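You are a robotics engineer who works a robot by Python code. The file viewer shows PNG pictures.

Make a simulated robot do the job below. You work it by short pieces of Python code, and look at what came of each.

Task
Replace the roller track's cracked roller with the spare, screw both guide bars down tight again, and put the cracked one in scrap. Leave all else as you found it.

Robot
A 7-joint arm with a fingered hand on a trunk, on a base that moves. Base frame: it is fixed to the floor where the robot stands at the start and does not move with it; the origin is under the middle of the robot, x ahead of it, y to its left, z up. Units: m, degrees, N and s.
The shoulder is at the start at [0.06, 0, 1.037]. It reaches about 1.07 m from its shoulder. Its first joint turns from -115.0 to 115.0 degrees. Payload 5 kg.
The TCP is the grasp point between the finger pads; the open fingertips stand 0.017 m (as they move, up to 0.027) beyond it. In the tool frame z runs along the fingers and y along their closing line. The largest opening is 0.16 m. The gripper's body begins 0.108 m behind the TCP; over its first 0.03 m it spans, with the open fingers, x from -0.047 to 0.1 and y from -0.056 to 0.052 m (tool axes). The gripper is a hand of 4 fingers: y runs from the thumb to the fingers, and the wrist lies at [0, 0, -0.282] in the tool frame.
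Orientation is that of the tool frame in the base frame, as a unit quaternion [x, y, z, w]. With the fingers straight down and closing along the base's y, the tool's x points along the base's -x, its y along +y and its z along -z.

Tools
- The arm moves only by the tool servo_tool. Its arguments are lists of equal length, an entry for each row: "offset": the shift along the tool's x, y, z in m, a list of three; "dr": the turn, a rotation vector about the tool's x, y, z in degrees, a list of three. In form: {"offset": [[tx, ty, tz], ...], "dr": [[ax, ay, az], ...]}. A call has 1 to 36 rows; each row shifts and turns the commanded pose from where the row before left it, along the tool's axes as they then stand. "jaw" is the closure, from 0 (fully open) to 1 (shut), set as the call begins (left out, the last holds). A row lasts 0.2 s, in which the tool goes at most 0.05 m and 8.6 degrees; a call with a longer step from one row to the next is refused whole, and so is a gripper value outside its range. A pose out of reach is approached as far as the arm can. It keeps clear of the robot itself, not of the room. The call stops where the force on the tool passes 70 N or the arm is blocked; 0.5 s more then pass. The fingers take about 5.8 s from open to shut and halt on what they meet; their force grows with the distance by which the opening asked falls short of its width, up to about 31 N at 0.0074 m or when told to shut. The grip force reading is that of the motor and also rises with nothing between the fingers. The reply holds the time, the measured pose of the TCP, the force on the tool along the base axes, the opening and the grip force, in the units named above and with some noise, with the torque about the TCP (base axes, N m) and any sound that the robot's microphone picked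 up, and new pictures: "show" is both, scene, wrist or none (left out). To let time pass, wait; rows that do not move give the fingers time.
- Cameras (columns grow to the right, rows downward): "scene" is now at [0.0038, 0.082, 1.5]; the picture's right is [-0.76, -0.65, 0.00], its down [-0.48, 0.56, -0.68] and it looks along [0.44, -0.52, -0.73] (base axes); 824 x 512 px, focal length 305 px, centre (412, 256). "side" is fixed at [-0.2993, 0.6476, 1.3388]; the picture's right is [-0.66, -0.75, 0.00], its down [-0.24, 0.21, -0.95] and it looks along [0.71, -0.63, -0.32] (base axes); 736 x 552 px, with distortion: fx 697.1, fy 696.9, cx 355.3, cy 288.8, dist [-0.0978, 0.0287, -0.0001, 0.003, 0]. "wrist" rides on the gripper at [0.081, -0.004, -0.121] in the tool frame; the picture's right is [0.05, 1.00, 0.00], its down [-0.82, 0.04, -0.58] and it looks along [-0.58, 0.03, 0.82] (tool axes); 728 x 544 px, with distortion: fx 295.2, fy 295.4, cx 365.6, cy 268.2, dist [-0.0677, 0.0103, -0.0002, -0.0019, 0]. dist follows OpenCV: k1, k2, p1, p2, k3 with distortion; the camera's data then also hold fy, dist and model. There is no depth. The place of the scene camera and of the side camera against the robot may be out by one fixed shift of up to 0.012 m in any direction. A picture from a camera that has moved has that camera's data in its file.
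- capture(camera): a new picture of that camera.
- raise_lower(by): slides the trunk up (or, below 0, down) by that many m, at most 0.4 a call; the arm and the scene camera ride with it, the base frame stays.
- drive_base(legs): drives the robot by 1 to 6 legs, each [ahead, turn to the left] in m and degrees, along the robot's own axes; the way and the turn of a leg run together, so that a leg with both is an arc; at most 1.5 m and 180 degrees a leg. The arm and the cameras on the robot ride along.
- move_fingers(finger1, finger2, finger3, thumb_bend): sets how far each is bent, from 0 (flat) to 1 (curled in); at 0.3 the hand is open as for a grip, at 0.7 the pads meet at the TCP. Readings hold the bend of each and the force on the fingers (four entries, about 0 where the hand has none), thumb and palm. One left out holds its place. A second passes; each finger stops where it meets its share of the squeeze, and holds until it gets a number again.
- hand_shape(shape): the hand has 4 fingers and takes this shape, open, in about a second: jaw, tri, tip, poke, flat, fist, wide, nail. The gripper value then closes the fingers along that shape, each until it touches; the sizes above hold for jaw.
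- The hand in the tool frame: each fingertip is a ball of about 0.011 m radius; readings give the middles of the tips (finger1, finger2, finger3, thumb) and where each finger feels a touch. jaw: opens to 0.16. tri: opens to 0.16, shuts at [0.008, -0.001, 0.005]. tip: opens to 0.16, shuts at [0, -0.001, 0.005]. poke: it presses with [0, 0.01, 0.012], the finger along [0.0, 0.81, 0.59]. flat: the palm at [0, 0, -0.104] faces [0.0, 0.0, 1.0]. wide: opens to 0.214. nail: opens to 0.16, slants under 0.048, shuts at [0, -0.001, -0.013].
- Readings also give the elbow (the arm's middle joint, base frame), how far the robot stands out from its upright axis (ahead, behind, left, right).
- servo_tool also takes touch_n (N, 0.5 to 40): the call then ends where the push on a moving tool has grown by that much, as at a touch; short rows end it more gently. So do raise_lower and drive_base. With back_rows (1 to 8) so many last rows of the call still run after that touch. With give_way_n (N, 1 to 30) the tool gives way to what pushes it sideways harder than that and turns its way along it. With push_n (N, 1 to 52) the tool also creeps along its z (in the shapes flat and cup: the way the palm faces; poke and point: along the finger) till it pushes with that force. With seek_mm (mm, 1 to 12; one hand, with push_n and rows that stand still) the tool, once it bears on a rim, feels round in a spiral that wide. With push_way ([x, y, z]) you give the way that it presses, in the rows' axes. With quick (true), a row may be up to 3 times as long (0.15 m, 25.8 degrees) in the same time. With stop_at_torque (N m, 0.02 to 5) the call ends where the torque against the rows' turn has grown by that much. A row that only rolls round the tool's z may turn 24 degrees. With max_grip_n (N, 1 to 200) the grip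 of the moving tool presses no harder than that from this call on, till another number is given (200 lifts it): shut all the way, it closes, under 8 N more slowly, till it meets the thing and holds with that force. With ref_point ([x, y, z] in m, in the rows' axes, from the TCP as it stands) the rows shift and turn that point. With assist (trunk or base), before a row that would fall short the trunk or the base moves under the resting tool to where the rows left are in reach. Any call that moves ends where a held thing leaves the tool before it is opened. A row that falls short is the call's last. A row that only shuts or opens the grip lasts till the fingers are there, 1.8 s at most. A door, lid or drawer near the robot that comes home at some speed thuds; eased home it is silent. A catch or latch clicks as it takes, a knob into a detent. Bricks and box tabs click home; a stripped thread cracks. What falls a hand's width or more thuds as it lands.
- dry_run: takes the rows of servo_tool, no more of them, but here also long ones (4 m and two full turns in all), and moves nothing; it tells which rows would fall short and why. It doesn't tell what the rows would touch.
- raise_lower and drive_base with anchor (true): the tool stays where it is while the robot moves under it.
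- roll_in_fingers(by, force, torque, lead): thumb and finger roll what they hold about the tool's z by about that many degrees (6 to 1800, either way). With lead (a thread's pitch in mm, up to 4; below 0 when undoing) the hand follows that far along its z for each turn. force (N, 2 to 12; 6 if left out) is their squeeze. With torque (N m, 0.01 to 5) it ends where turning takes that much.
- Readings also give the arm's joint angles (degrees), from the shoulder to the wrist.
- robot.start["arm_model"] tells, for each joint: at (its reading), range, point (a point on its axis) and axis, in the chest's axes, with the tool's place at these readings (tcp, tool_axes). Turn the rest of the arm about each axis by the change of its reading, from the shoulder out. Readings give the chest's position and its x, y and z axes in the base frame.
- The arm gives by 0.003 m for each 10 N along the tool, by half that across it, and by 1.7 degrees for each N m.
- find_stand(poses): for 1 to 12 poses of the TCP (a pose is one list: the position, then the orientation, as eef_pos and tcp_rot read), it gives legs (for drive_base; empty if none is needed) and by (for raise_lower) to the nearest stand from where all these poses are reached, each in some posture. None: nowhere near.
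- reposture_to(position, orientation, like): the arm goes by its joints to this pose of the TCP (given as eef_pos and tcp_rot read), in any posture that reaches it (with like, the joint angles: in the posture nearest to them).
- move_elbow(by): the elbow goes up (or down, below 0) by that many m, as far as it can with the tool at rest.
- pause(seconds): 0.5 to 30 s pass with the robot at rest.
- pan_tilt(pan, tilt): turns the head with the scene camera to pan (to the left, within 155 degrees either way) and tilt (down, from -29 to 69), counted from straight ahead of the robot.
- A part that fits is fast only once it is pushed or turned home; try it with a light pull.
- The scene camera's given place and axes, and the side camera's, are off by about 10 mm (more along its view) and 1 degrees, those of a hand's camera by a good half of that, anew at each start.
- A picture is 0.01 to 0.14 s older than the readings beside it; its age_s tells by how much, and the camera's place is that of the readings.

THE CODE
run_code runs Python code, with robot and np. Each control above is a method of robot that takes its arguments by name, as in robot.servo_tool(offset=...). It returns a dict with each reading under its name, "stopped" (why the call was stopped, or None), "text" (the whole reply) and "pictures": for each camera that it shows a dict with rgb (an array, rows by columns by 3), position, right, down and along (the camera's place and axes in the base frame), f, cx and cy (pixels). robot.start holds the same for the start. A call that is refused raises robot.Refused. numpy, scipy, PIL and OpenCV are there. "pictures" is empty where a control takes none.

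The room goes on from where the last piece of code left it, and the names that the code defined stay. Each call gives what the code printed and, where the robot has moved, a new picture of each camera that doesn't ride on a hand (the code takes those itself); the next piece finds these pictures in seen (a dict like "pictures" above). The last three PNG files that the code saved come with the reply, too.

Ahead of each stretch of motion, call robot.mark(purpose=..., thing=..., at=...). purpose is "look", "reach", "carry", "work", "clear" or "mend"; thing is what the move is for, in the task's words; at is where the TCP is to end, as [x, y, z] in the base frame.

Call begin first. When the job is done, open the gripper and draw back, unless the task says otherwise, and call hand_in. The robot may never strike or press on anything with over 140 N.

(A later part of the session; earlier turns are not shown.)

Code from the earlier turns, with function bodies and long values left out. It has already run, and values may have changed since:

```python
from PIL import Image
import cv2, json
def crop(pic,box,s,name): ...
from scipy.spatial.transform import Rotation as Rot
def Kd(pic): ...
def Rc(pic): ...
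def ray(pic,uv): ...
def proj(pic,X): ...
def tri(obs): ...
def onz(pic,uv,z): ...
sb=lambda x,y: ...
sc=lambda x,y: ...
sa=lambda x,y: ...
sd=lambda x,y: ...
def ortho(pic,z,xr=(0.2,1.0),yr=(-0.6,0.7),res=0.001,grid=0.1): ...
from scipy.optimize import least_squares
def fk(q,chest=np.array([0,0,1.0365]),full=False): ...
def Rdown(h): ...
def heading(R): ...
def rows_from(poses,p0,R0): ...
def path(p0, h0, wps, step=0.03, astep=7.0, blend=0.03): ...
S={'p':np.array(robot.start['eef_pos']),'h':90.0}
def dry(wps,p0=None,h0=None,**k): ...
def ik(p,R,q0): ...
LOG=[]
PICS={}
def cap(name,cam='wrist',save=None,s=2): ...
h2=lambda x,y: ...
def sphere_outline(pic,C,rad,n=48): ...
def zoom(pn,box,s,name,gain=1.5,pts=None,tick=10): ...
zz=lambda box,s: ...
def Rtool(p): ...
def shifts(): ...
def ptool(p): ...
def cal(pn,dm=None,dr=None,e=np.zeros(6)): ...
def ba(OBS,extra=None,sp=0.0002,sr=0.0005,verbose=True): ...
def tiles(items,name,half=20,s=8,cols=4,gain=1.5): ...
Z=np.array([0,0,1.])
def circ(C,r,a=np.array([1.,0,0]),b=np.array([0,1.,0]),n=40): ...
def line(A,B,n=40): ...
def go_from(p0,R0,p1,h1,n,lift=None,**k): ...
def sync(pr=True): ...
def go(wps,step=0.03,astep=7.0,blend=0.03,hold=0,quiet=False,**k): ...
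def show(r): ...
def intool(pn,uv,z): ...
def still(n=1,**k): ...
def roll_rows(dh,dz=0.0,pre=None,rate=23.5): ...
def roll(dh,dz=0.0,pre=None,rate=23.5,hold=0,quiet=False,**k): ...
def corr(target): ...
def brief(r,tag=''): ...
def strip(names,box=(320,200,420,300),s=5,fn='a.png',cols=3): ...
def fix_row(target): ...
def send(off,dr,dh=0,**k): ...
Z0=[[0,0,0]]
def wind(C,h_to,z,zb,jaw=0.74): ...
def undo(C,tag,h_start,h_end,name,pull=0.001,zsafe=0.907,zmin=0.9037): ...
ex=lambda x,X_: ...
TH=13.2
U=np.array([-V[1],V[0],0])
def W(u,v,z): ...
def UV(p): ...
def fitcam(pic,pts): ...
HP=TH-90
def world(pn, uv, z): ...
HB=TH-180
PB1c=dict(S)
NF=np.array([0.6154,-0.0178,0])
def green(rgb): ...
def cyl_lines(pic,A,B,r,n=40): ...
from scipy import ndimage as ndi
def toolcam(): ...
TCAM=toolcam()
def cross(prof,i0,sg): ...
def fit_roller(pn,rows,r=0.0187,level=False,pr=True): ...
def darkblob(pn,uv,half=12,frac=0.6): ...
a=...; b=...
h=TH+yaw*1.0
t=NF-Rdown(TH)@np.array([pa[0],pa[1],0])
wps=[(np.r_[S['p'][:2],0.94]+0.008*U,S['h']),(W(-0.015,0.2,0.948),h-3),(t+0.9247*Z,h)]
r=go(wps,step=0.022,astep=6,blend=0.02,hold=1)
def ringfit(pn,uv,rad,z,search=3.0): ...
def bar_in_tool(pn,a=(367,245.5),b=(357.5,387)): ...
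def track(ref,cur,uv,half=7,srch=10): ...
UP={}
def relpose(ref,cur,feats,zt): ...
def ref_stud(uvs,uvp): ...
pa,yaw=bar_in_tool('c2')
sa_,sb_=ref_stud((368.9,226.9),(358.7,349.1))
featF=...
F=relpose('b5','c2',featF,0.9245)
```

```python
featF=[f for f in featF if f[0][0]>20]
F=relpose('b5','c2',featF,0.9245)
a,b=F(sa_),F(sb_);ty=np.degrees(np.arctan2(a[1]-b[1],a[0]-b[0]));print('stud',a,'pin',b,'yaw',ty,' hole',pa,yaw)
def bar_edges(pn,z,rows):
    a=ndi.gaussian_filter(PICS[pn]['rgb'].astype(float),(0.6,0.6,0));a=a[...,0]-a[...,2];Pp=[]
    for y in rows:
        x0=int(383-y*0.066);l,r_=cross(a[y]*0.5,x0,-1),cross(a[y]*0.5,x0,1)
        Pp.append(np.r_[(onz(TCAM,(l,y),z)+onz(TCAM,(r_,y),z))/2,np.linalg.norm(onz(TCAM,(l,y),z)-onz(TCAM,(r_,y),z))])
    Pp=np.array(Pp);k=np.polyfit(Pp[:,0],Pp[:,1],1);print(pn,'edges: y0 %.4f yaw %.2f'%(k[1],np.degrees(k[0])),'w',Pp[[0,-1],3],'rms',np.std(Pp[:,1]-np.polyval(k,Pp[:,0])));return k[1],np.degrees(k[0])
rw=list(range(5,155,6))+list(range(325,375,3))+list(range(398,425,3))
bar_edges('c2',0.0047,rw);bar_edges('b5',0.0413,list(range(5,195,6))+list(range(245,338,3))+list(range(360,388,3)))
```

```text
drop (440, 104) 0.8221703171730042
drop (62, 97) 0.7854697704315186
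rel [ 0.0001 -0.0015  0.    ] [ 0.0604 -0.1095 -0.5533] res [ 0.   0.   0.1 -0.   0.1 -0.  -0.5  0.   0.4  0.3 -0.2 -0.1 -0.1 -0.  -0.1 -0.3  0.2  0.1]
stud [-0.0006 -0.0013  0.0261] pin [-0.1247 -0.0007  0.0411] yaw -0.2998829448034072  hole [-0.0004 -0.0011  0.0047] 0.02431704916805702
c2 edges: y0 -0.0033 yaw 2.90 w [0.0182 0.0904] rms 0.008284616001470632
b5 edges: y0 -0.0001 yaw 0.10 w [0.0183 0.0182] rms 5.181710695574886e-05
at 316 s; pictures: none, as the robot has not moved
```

```python
r=send([[-0.0002,-0.0002,0.004],[0,0,0.003]]+[[0,0,0.002]]*3+[[0,0,0.004]]*3+[[0,0,0.002]]*8,[[0,0,-0.15]]+Z0*15,touch_n=4);show(r)
cap('c3',save='a.png')
```

```text
t 319.8 STOP: stopped in row 16: the force on the tool changed by as much as was asked; the commanded pose now lies on the row's line, as far along as the tool got eef [0.6174, -0.0185, 0.8883] cmd [ 0.6173 -0.0175  0.8876] h 12.9 F [0.5, 0.7, -0.4] M [-0.01, 0.0, -0.02] gap 0.0139 gf 16.1
    ff [5.1, 4.8, 4.9, 0.0, 14.9, 0.0] tips [0.0002, 0.0162, 0.0065] [-0.0005, -0.0197, 0.0038] q [36.9, 35.2, 46.8, 97.6, -48.2, 70.4, -12.6] z [0.0025 0.0031]
    extra {'touch': [[0.0304, 0.0083, 0.0056], [0.0003, 0.0075, 0.0067], [-0.0303, 0.0083, 0.006], [0.0, -0.0097, 0.0039]], 'stops so far': 1, 'stopped in row 16': "the force on the tool changed by as much as was asked; the commanded pose now lies on the row's line, as far along as the tool got"}
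at 320 s; pictures: scene, side, a.png
```

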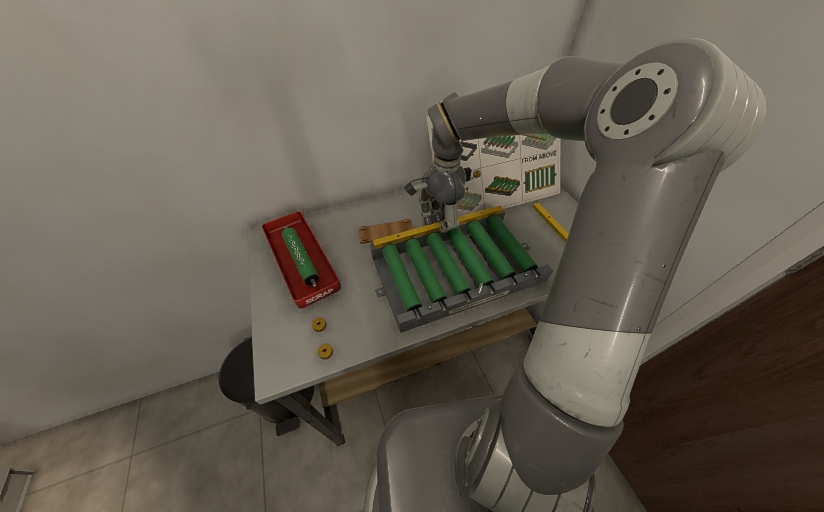

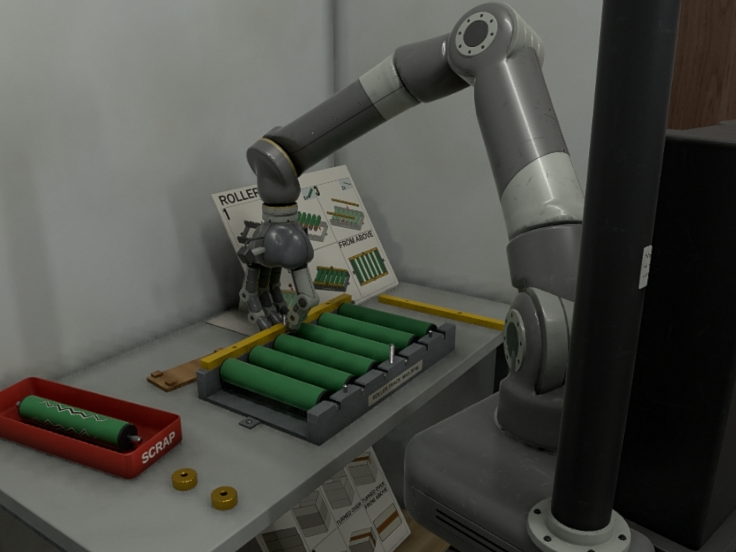

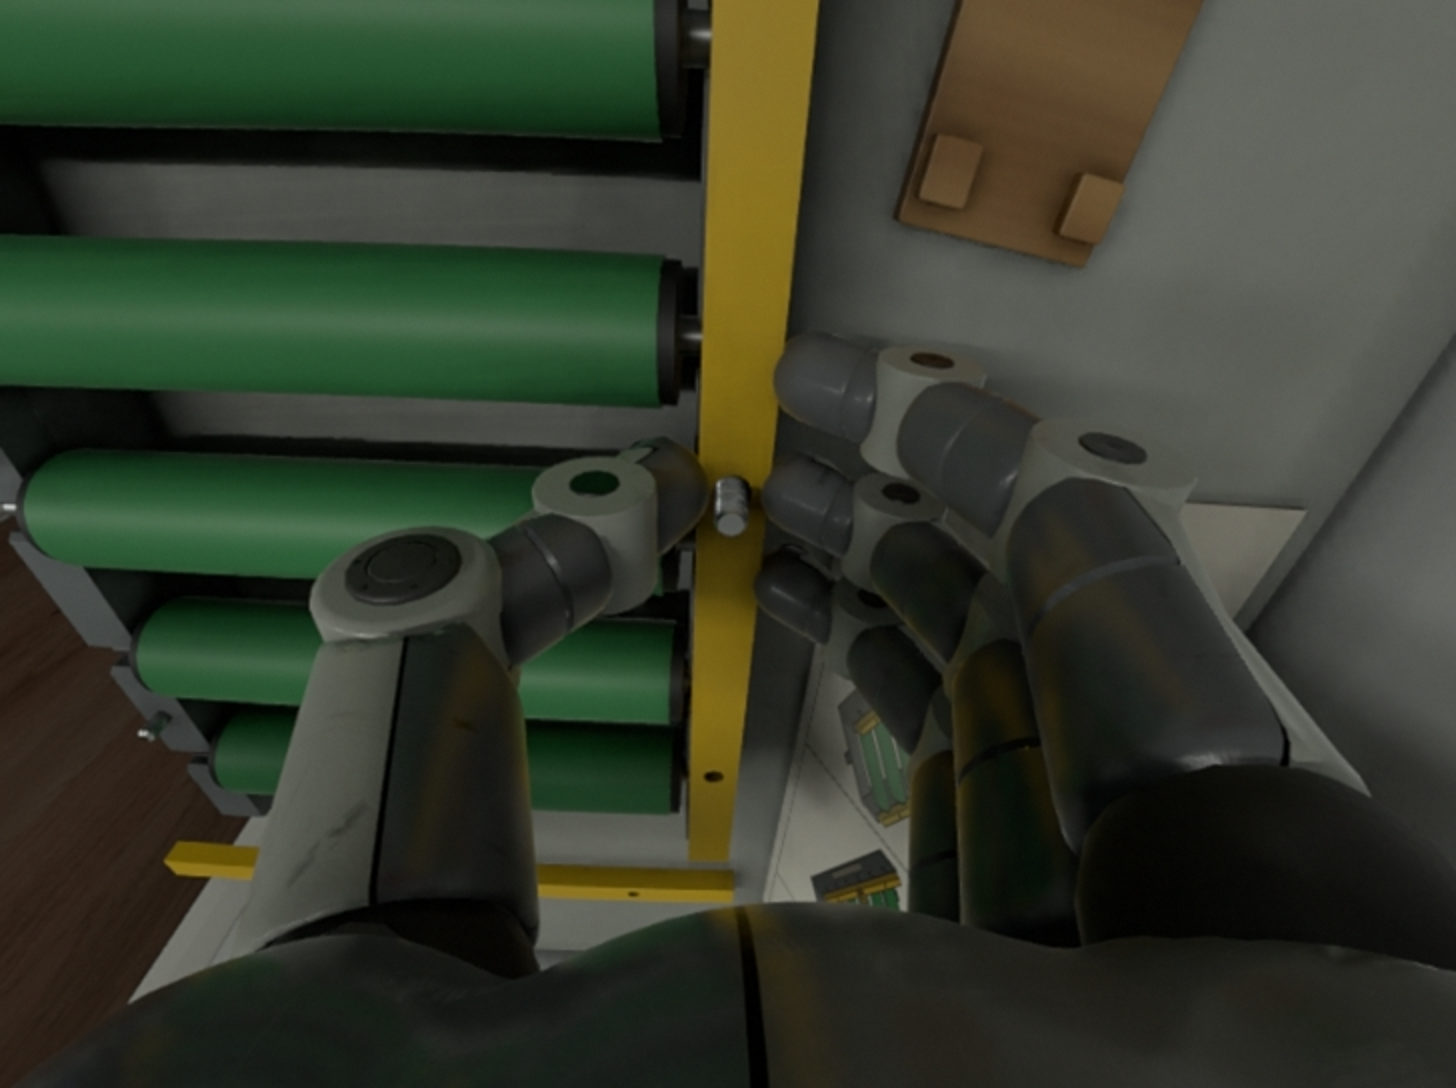

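```python
robot.mark(purpose='clear',thing='far guide bar',at=(S['p']+0.05*Z).tolist())
r=send([[0,0,0],[0,0,-0.003]],Z0*2,jaw=0.81);brief(r)
assert max(r['finger forces'])<1
t=PB1c['p']+PB1c['R']@np.array([-0.0003,-0.0003,0]);t[2]=0;h=PB1c['h']+0.2
robot.mark(purpose='reach',thing='near guide bar',at=(t+0.839*Z).tolist())
r=go([(np.r_[S['p'][:2],0.948],S['h']),(t+0.008*U+0.935*Z,h),(t+0.853*Z,h)],step=0.028,blend=0.022,jaw=0.83,quiet=True);brief(r)
cap('d0');print(onz(TCAM,ringfit('d0',(367,233),0.0047,0.019,search=6)[0],0.019))
r=send([[0,0,0.004],[0,0,0.004],[0,0,0.002]]+[[0,0,0.001]]*8,Z0*11,touch_n=2.5);brief(r)
assert r['stopped'] and r['eef_pos'][2]<0.8425
r=send([[0,0,0.0005]]+Z0*4,Z0*5,jaw=1.0,max_grip_n=16);show(r)
assert min(r['finger forces'][:3])>2
robot.mark(purpose='carry',thing='near guide bar',at=W(0,0,0.887).tolist())
r=send([[0,0,-0.003],[0,0,-0.007],[0,0,-0.008]],Z0*3);brief(r)
cap('d1',save='a.png');pa,yaw=bar_in_tool('d1')
```

```text
t 321.4  eef [0.6172, -0.0178, 0.8912] F [0.4, 0.3, 0.1] M [-0.02, -0.01, -0.01] gap 0.0302 ff [0.0, 0.1, 0.1, 0.0, 0.0] j7 -13.0 {}
 t 326.0  eef [0.529, -0.3863, 0.8525] F [0.2, -0.1, 0.2] M [0.0, -0.01, 0.0] gap 0.0272 ff [0.1, 0.0, 0.0, 0.1, 0.0] j7 31.0 {}
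[-0.0023 -0.0011  0.019 ]
 t 328.3 stopped in row 9: the force on the tool changed by as much as was asked; the commanded pose now lies on the row's line, as far along as the tool got eef [0.5279, -0.3866, 0.8377] F [0.0, 0.5, 0.7] M [0.08, 0.02, 0.02] gap 0.0272 ff [0.1, 0.1, 0.0, 0.0, 0.8] j7 31.7 {}
t 330.4   eef [0.5284, -0.3848, 0.8395] cmd [ 0.5279 -0.3864  0.8391] h -76.4 F [-0.15, -0.06, 1.0] M [0.02, -0.04, 0.01] gap 0.0132 gf 16.2
    ff [6.0, 4.2, 5.2, 0.0, 15.3, 0.0] tips [0.0004, 0.0173, 0.0054] [0.0002, -0.0191, 0.004] q [56.6, 39.3, 23.9, 88.9, -35.9, 65.3, 31.9] z [-0.002  -0.0002]
    extra {'touch': [[0.0298, 0.0092, 0.0069], [0.0003, 0.0093, 0.0059], [-0.0306, 0.0085, 0.0062], [0.0, -0.0087, 0.0049]], 'stops so far': 1}
 t 331.4  eef [0.528, -0.3856, 0.8567] F [0.2, 0.7, -0.8] M [-0.01, 0.0, -0.02] gap 0.0132 ff [5.6, 4.1, 5.4, 0.1, 15.1] j7 30.4 {}
d1 hole px [367.9745 246.9201] [358.1688 387.9679] 0.0042 0.0026 tool [-0.0009 -0.0005  0.0043] yaw -0.22
at 331 s; pictures: scene, side, a.png
```

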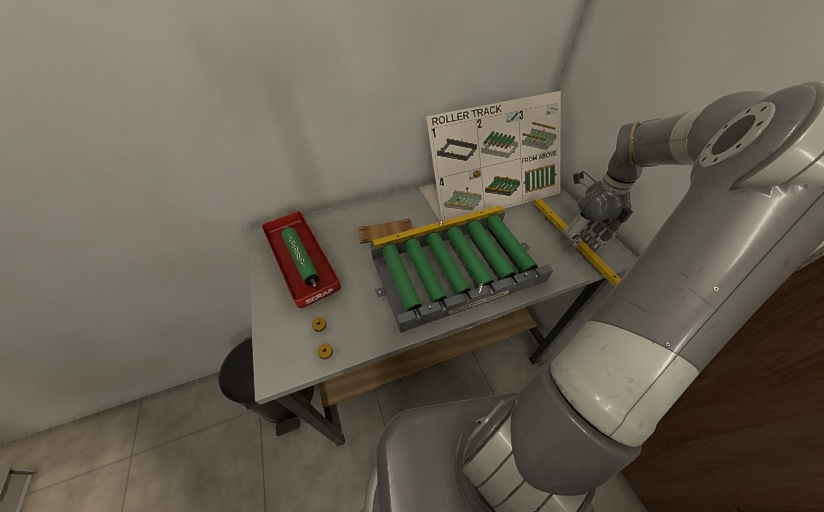

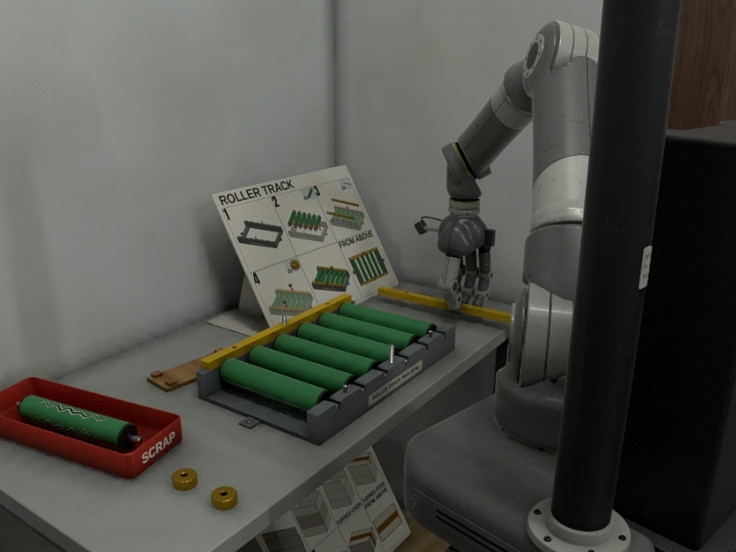

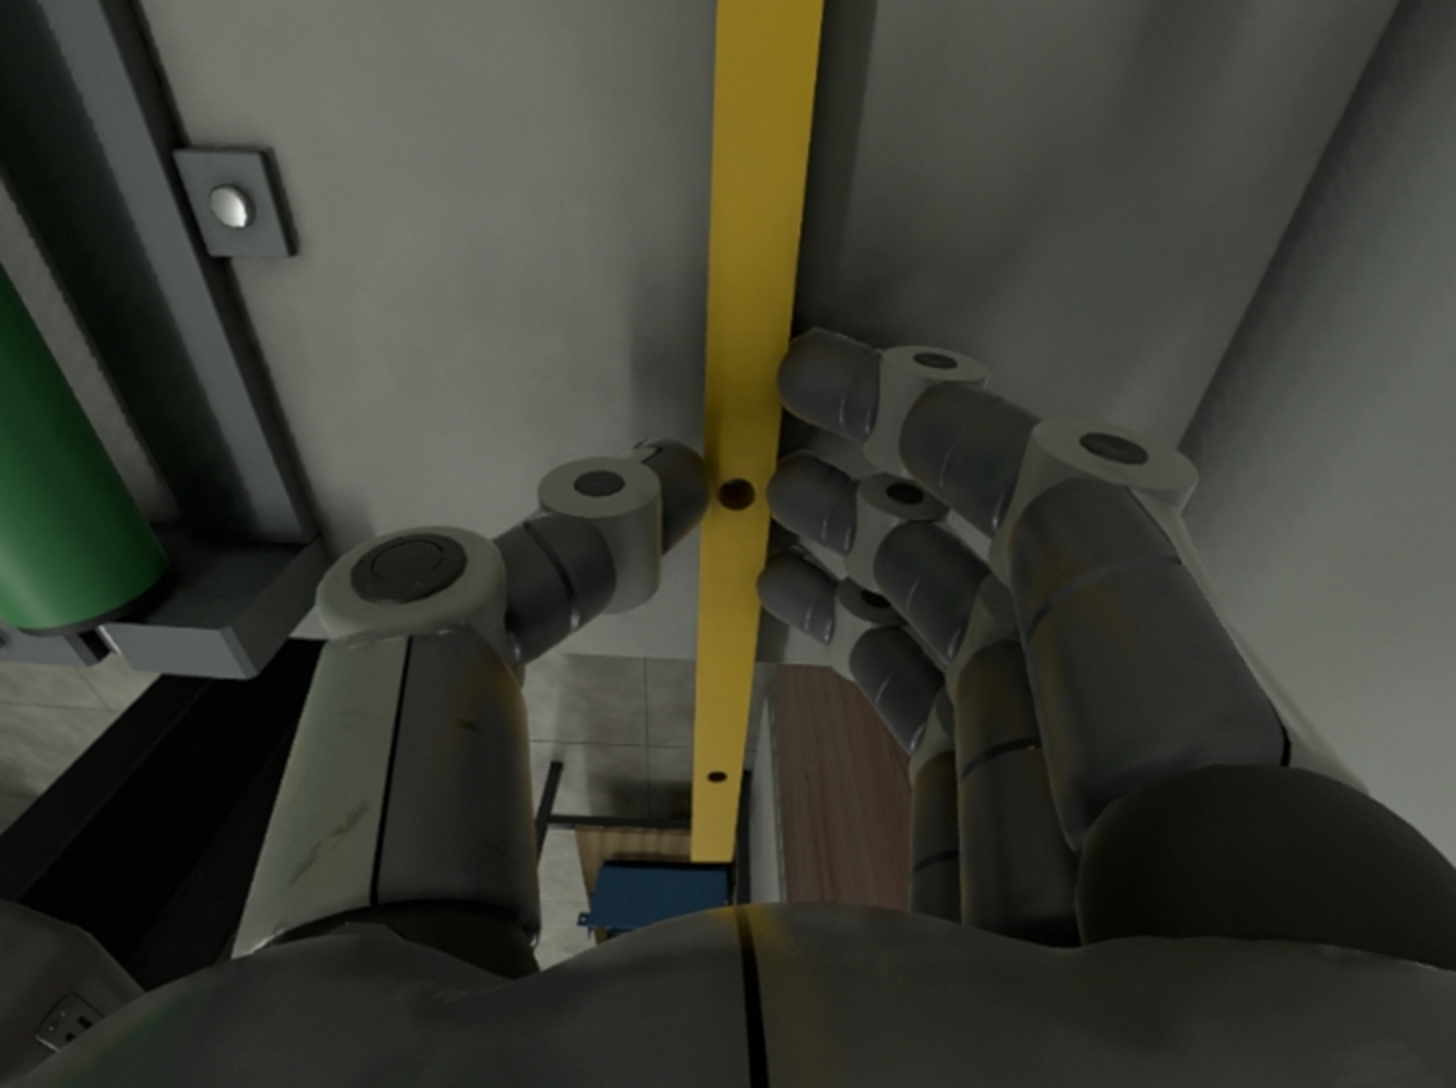

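```python
sa_,sb_=ref_stud((369.5,227.7),(358.0,349.6));yr=np.degrees(np.arctan2(sa_[1]-sb_[1],sa_[0]-sb_[0]));print(yr)
_,ye=bar_edges('b0',sb_[2],list(range(5,195,6))+list(range(245,338,3))+list(range(360,388,3)))
h=HB+yaw-(yr+ye)/2
t=np.array([0.4002,-0.0678,0])+Rdown(HB)@np.array([sa_[0]-pa[0],sa_[1]-pa[1],0]);print(t,h)
wps=[(np.r_[S['p'][:2],0.94]+0.01*U,S['h']),(W(-0.03,0.003,0.948),h+8),(t+0.9249*Z,h)]
r=go(wps,step=0.022,astep=6,blend=0.02,hold=1)
cap('d2');pa,yaw=bar_in_tool('d2',(368,246.5),(358.2,388))
featN=[((346,71),0.865),((347,121),0.862),((346,182),0.868),((343,284),0.855),((342,326),0.875),((340,369),0.875),((302,425),0.83),((72,82),0.823),((104,335),0.8828),((25,201),0.885),((47,426),0.859),((78,225),0.868)]
F=relpose('b0','d2',featN,0.8828+sb_[2])
a,b=F(sa_),F(sb_);ty=np.degrees(np.arctan2(a[1]-b[1],a[0]-b[0]));print('stud',a,'pin',b,'yaw',ty,' hole',pa,yaw)
Image.fromarray(np.hstack([zoom(n,(250,0,490,470),3,None,tick=20,gain=1.6) for n in('b0','d2')])).save('a.png')
```

```text
ref [-0.001   0.0005  0.0257] [-0.125  -0.0009  0.041 ]
0.6798462853327779
b0 edges: y0 0.0002 yaw 0.58 w [0.0182 0.0181] rms 5.130623989399341e-05
[ 0.3992 -0.068   0.    ] -167.6447384042715
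t 336.5   eef [0.3996, -0.0672, 0.9256] cmd [ 0.3991 -0.0679  0.9251] h -167.5 F [0.2, 0.1, -0.2] M [-0.01, 0.02, 0.01] gap 0.0137 gf 16.4
    ff [6.3, 4.4, 5.7, 0.0, 16.4, 0.0] tips [0.0001, 0.0166, 0.0046] [0.0002, -0.0191, 0.004] q [39.3, -4.3, 26.8, 132.7, -13.6, 59.7, 137.9] z [0.0028 0.0003]
    extra {'touch': [[0.0303, 0.0083, 0.0067], [-0.0002, 0.0087, 0.0059], [-0.0305, 0.0085, 0.0061], [-0.0003, -0.0082, 0.0049]], 'stops so far': 1}
d2 hole px [368.1752 247.5868] [359.2187 387.0781] 0.0041 0.0024 tool [-0.0023 -0.0003  0.006 ] yaw -0.50
drop (343, 284) 0.834362268447876
rel [ 0.0005 -0.0023  0.0011] [-0.0154  0.0155 -0.9702] res [-0.5  0.2  0.3 -0.6  0.3 -0.5 -0.5 -0.  -0.4  0.3 -0.4  0.  -0.3 -0.6  0.9  0.5  1.1  0.  -0.  -0.1  0.   0.6]
stud [-0.0004 -0.0017  0.0268] pin [-0.1244 -0.0011  0.0421] yaw -0.29222295576888185  hole [-0.0023 -0.0003  0.006 ] -0.5045988277418256
at 336 s; pictures: scene, side, a.png
```

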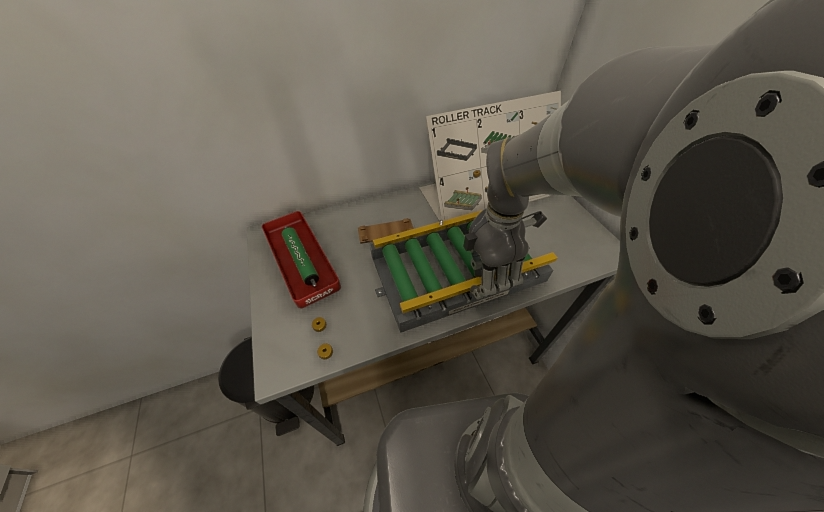

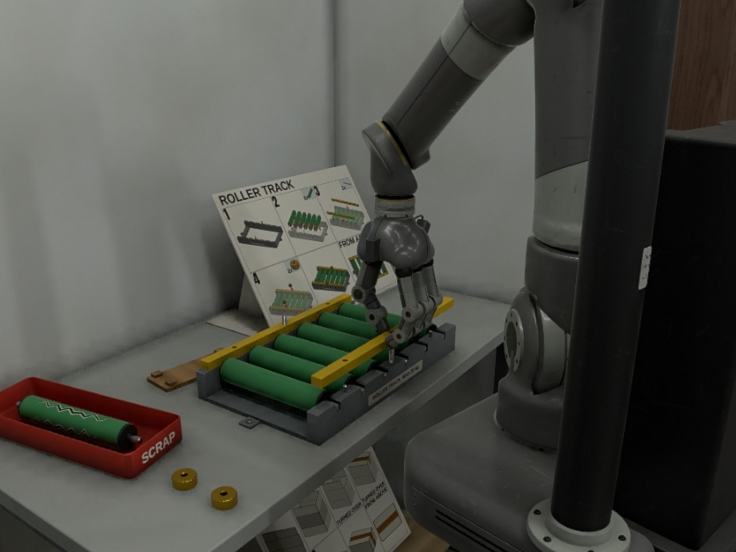

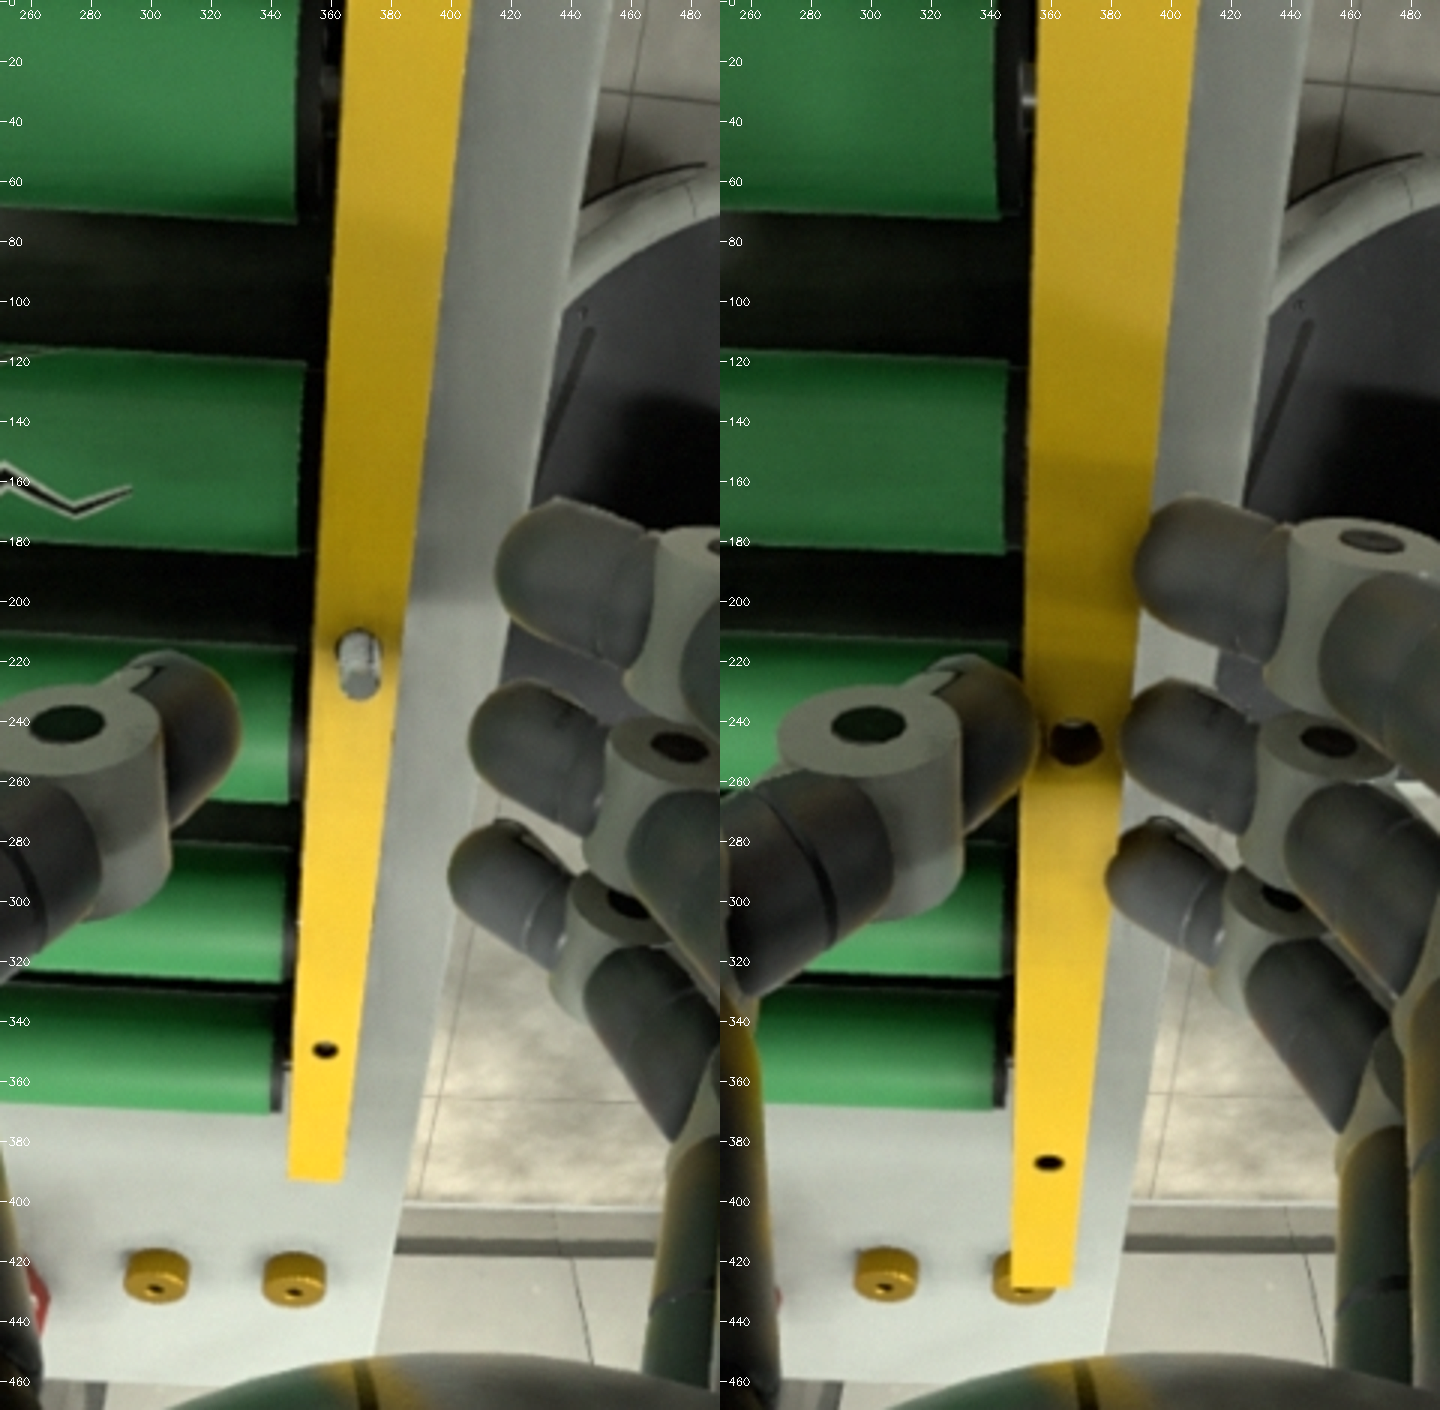

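```python
r=send([[0.0006,-0.0013,0.004],[0,0,0.003]]+[[0,0,0.002]]*3+[[0,0,0.004]]*3+[[0,0,0.002]]*9,[[0,0,0.15]]+Z0*16,touch_n=4);show(r)
cap('d3',save='a.png')
```

```text
t 340.4 STOP: stopped in row 17: the force on the tool changed by as much as was asked; the commanded pose now lies on the row's line, as far along as the tool got eef [0.4009, -0.0686, 0.8878] cmd [ 0.4005 -0.068   0.8871] h -167.5 F [-0.4, -0.2, -0.2] M [0.03, 0.02, 0.0] gap 0.014 gf 15.5
    ff [6.7, 4.5, 6.0, 0.0, 17.1, 0.1] tips [0.0001, 0.0166, 0.0046] [0.0002, -0.0191, 0.004] q [38.6, 0.4, 27.0, 134.9, -14.0, 52.0, 142.7] z [0.0013 0.0016]
    extra {'touch': [[0.0296, 0.0075, 0.006], [0.0007, 0.0087, 0.0058], [-0.0299, 0.0085, 0.006], [0.0006, -0.0086, 0.0049]], 'stops so far': 1, 'stopped in row 17': "the force on the tool changed by as much as was asked; the commanded pose now lies on the row's line, as far along as the tool got"}
at 340 s; pictures: scene, side, a.png
```

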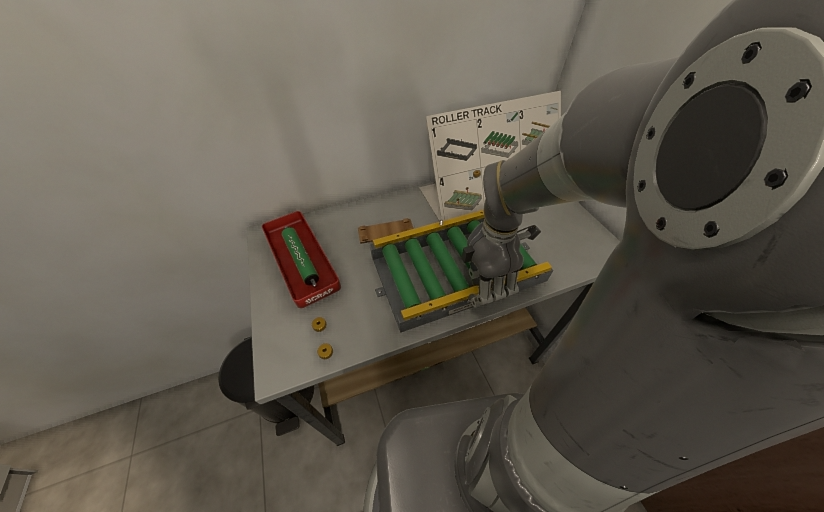

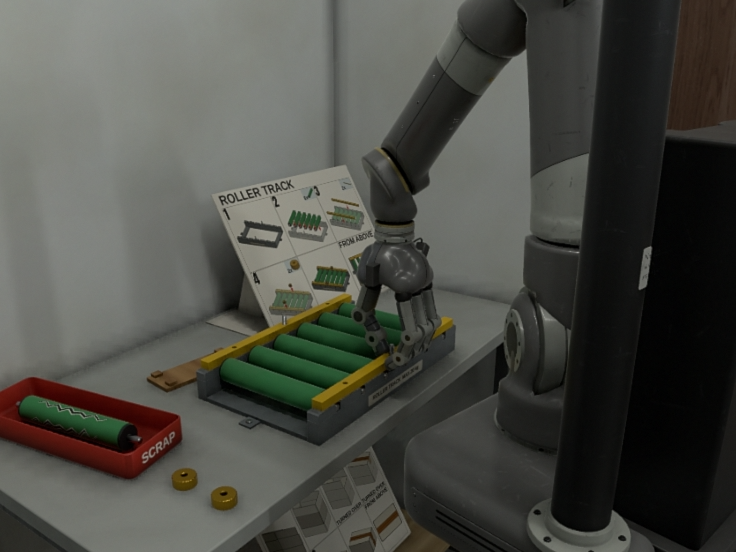

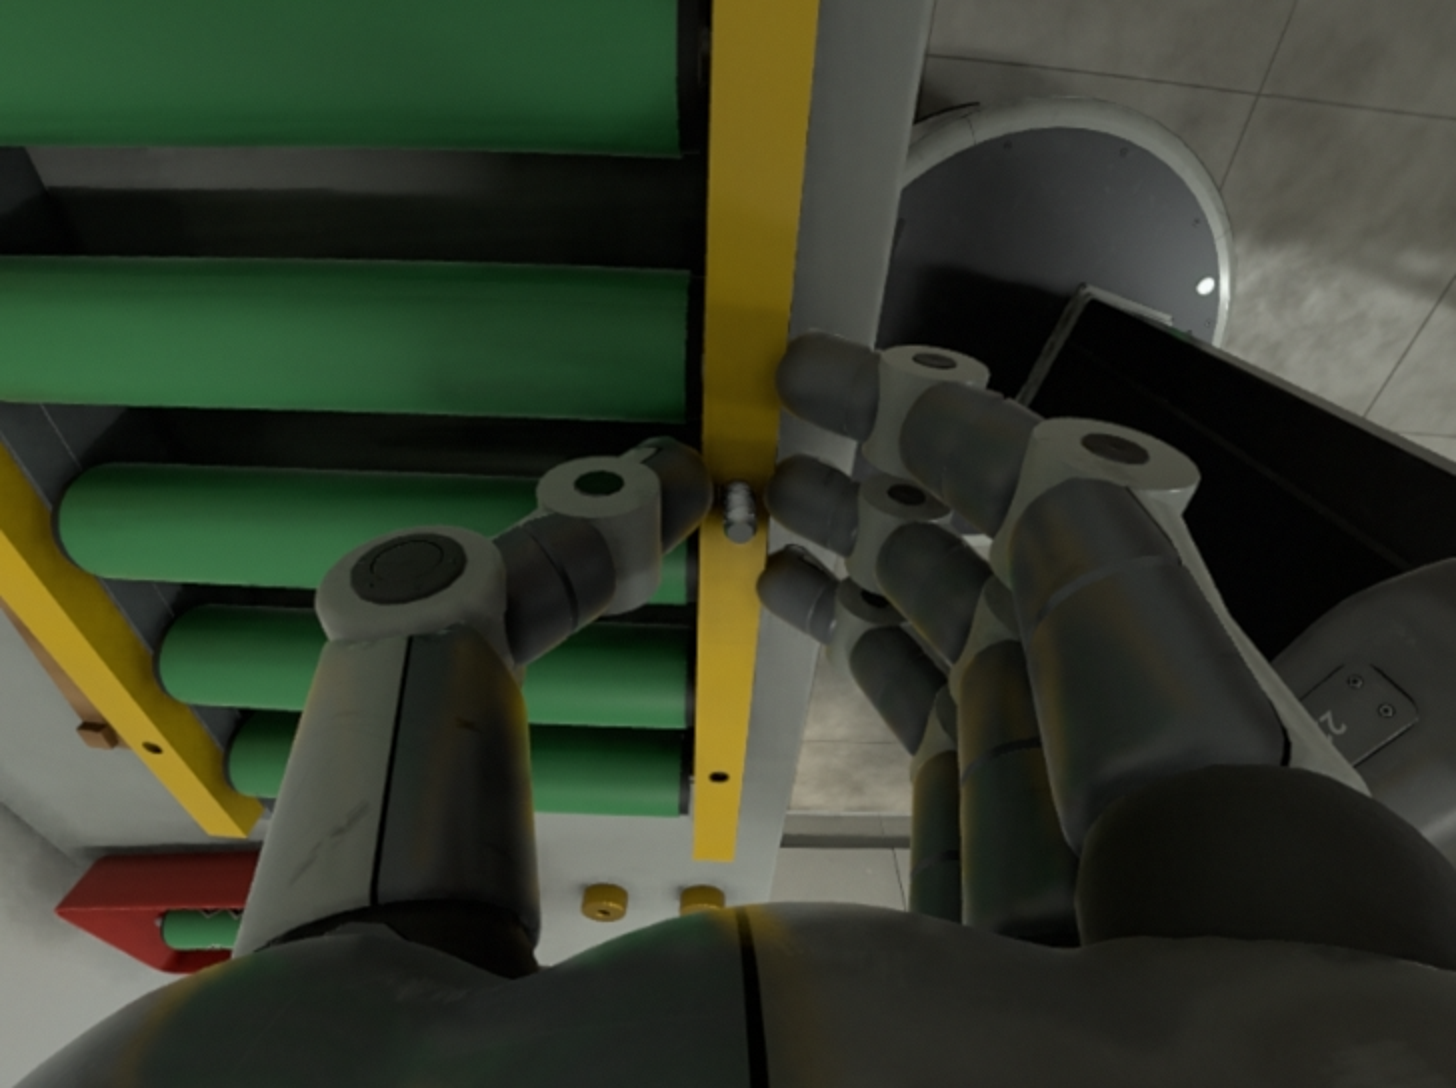

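```python
robot.mark(purpose='clear',thing='near guide bar',at=W(0.04,0.005,0.945).tolist())
r=send([[0,0,0],[0,0,-0.003]],Z0*2,jaw=0.80);brief(r)
assert max(r['finger forces'])<1
r=go([(np.r_[S['p'][:2],0.935],S['h']),(W(0.04,0.005,0.945),S['h']+12)],step=0.025,blend=0.015,quiet=True)
n2=onz(TCAM,ringfit('p4',(369.3,242.8),0.0047,0.0055)[0],0.0055);n1=onz(TCAM,ringfit('p2',(372,245),0.0047,0.005)[0],0.005);print(n1,n2)
PN2c=np.array([0.3896,0.3103,0])+Rdown(HP)@np.r_[n2[:2],0];PN1c=np.array([0.3228,0.294,0])+Rdown(HP)@np.r_[n1[:2],0]
robot.mark(purpose='reach',thing='thumb nut of the far guide bar',at=(PN2c+0.8385*Z).tolist())
r=robot.hand_shape(shape='tip');LOG.append(r)
r=go([(PN2c-0.01*U+0.935*Z,HP),(PN2c+0.86*Z,HP)],step=0.022,blend=0.022,jaw=0.74,hold=1,quiet=True);brief(r)
cap('e0',save='a.png');uv,rr=ringfit('e0',(369,228),0.0047,0.0245,search=6);print(uv,rr,onz(TCAM,uv,0.0245),ptool(PICS['e0']))
```

```text
t 341.9  eef [0.4017, -0.0686, 0.8903] F [0.1, 0.7, -0.1] M [-0.02, 0.03, -0.02] gap 0.0314 ff [0.0, 0.0, 0.0, 0.0, 0.1] j7 142.4 {}
[-0.0002  0.0014  0.005 ] [ 0.0008 -0.0001  0.0055]
 t 349.2  eef [0.3899, 0.3102, 0.8592] F [0.0, -0.8, 0.7] M [0.01, 0.02, -0.01] gap 0.0427 ff [0.1, 0.0, 0.0, 0.0, 0.1] j7 125.6 {}
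[369.7589 226.3441] 0.004110170330382904 [0.0005 0.0006 0.0245] [0.3882 0.3102 0.8584]
at 349 s; pictures: scene, side, a.png
```

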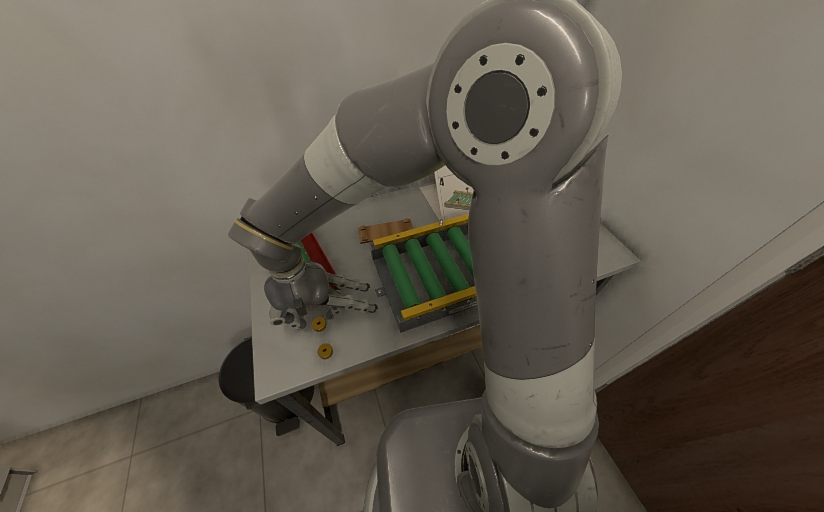

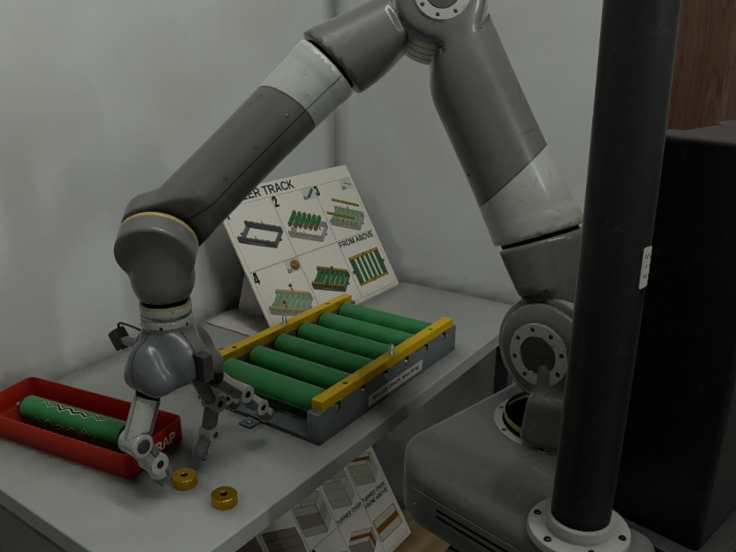

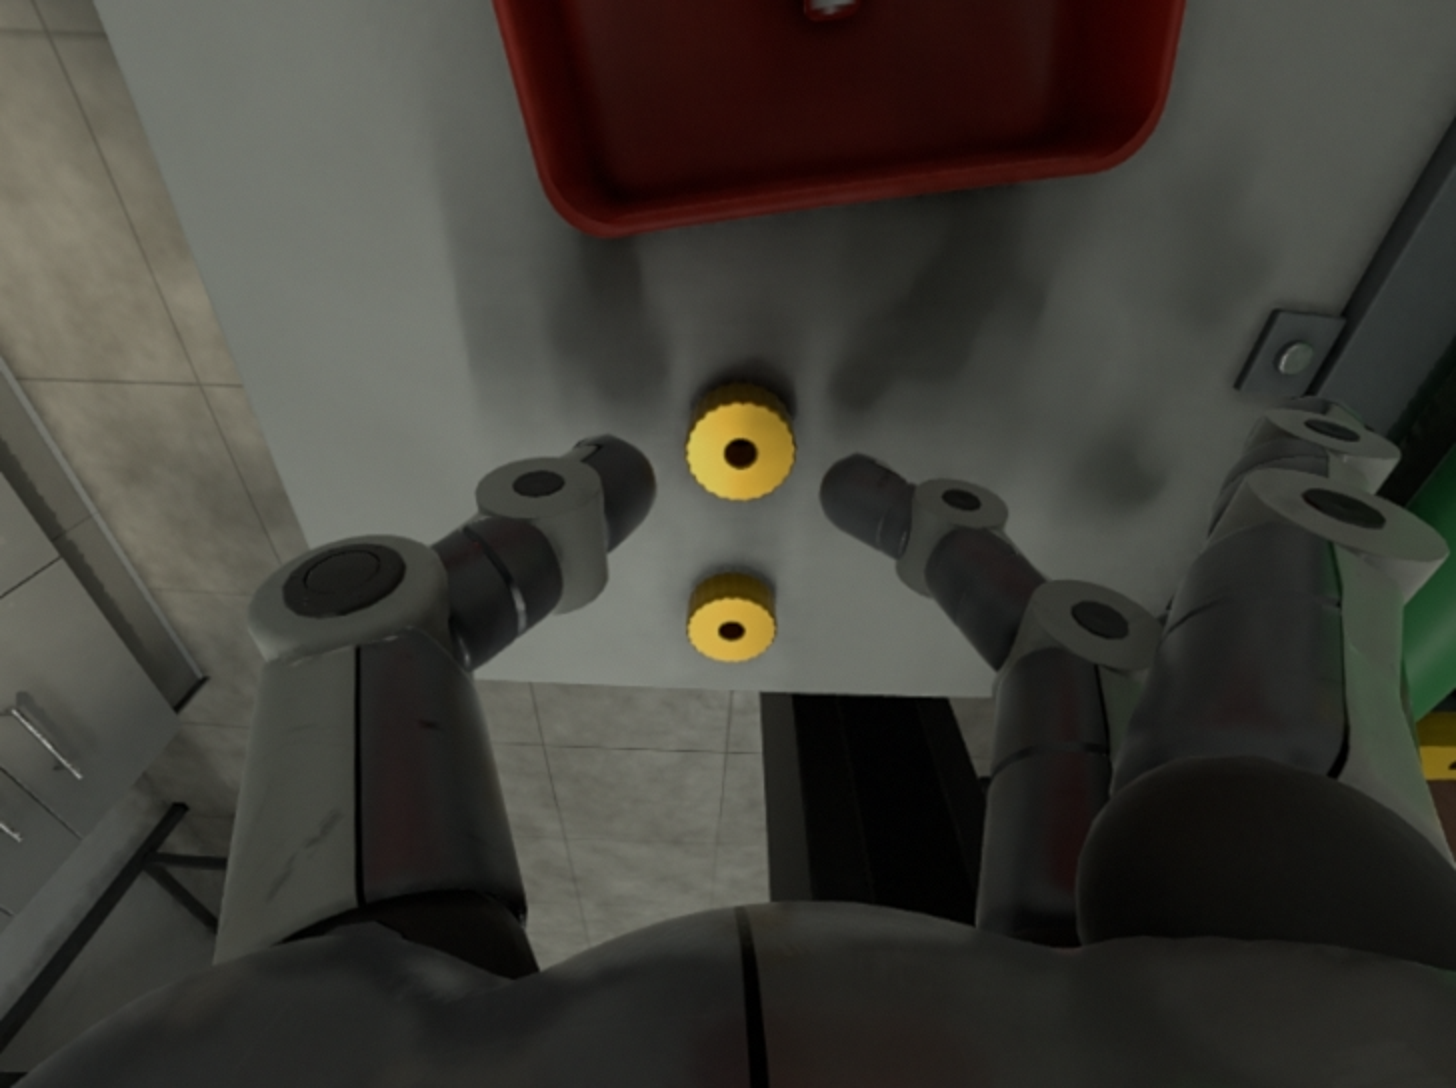

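```python
r=send([[0.0007,0.0005,0.006],[0,0,0.006],[0,0,0.004]]+[[0,0,0.001]]*8,Z0*11,touch_n=2.0);brief(r)
assert r['stopped'] and r['eef_pos'][2]<0.843
cap('e1')
r=send([[0,0,0.0003]]+Z0*4,Z0*5,jaw=0.87,max_grip_n=14);show(r)
cap('e2')
robot.mark(purpose='carry',thing='thumb nut of the far guide bar',at=(NF+0.905*Z).tolist())
r=send([[0,0,-0.003],[0,0,-0.007],[0,0,-0.008]],Z0*3);brief(r)
cap('e3');strip(['e1','e2','e3'])
```

```text
t 351.7 stopped in row 10: the force on the tool changed by as much as was asked; the commanded pose now lies on the row's line, as far along as the tool got eef [0.3896, 0.3094, 0.8386] F [0.4, -0.1, 0.6] M [-0.03, -0.01, 0.02] gap 0.043 ff [0.1, 0.4, 0.0, 0.1, 0.1] j7 128.2 {}
t 353.4   eef [0.39, 0.3093, 0.8382] cmd [0.3912 0.3098 0.8382] h -77.0 F [-0.06, 0.66, 1.57] M [0.04, -0.03, 0.03] gap 0.0308 gf 14.1
    ff [0.1, 10.4, 0.0, 0.0, 10.9, 0.0] tips [-0.0005, 0.0223, 0.0052] [-0.0006, -0.0267, 0.0031] q [-4.2, 25.1, 45.0, 119.6, -39.0, 52.4, 128.2] z [ 0.0002 -0.002 ]
    extra {'touch': [None, [-0.0002, 0.0135, 0.0045], None, [-0.0003, -0.016, 0.0048]], 'stops so far': 1}
 t 354.5  eef [0.3907, 0.3096, 0.8559] F [-0.7, 0.1, -0.5] M [0.0, 0.04, 0.0] gap 0.0303 ff [0.0, 10.2, 0.0, 0.0, 9.7] j7 125.6 {}
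at 355 s; pictures: scene, side, a.png
```

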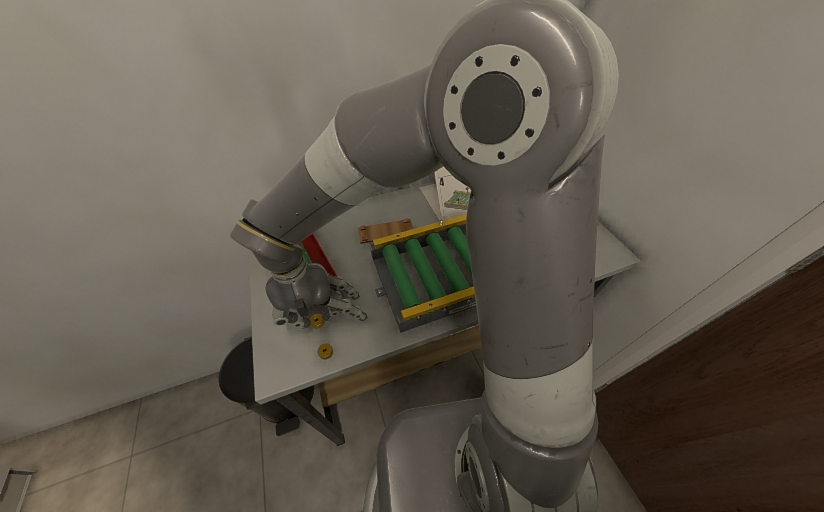

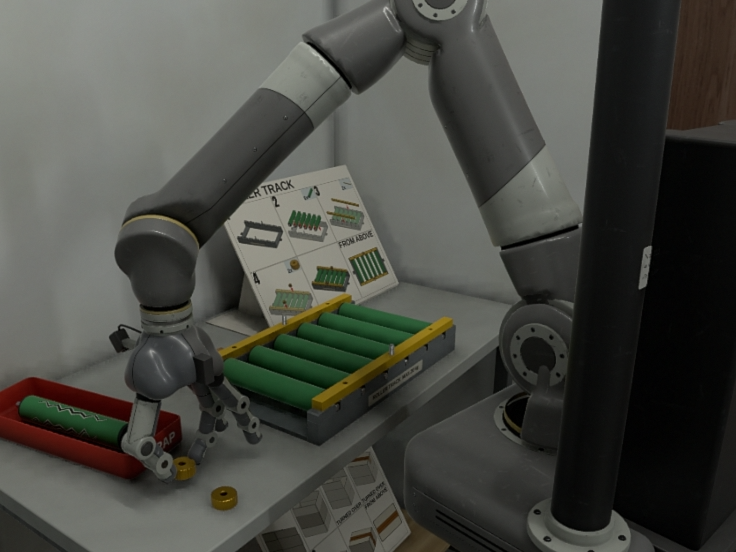

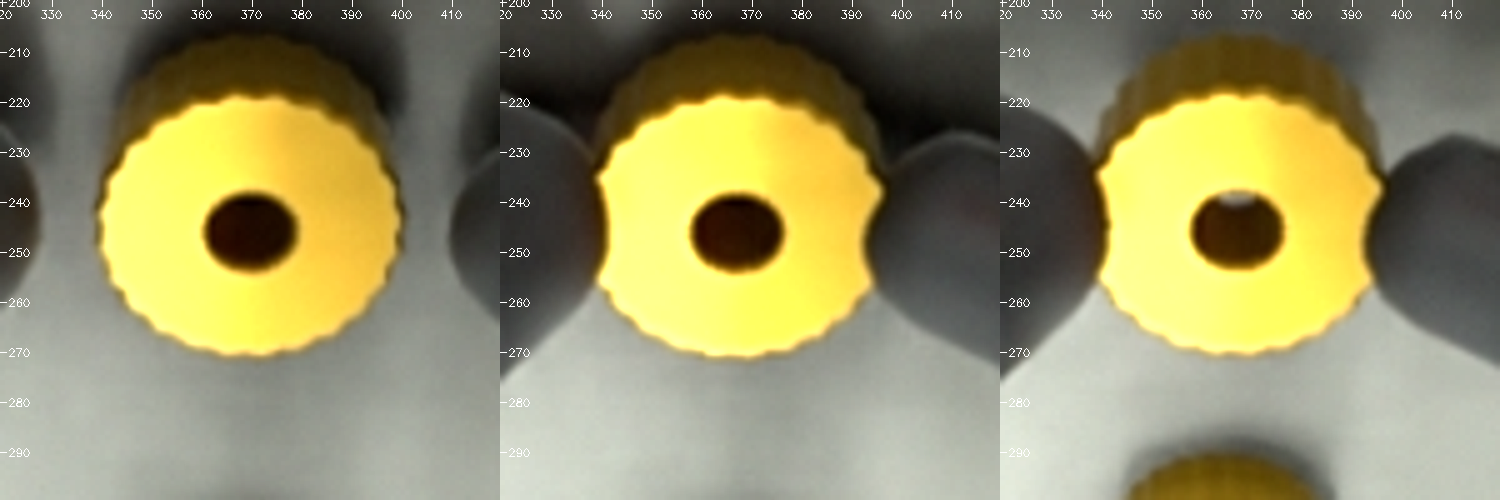

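```python
pn_=onz(TCAM,(367.1,245.5),0.003);print(pn_)
h=-63
t=np.array([0.6156,-0.0177,0])-Rdown(h)@np.r_[pn_[:2],0]
wps=[(np.r_[S['p'][:2],0.945],S['h']),(t+0.02*U+0.962*Z,h-2),(t+0.95*Z,h)]
r=go(wps,step=0.025,astep=6,blend=0.02,hold=1)
cap('e4');zoom('e4',(300,160,440,290),8,'a.png',pts=proj(TCAM,[[pn_[0],pn_[1],z] for z in np.arange(0.0,0.075,0.005)]));print(ptool(PICS['e4']))
```

```text
[ 0.0006 -0.001   0.003 ]
t 359.7   eef [0.6155, -0.0205, 0.9478] cmd [ 0.6156 -0.0191  0.9501] h -63.1 F [-0.8, -0.1, -0.7] M [0.01, -0.05, 0.04] gap 0.0303 gf 14.1
    ff [0.0, 10.2, 0.0, 0.0, 9.7, 0.1] tips [-0.0005, 0.0223, 0.0052] [-0.0006, -0.0267, 0.0031] q [30.9, 27.2, 37.5, 94.3, -39.5, 76.3, 53.2] z [0. 0.]
    extra {'touch': [None, [0.0001, 0.0136, 0.005], None, [0.0002, -0.0155, 0.0051]], 'stops so far': 1}
[ 0.6142 -0.0212  0.948 ]
at 360 s; pictures: scene, side, a.png
```

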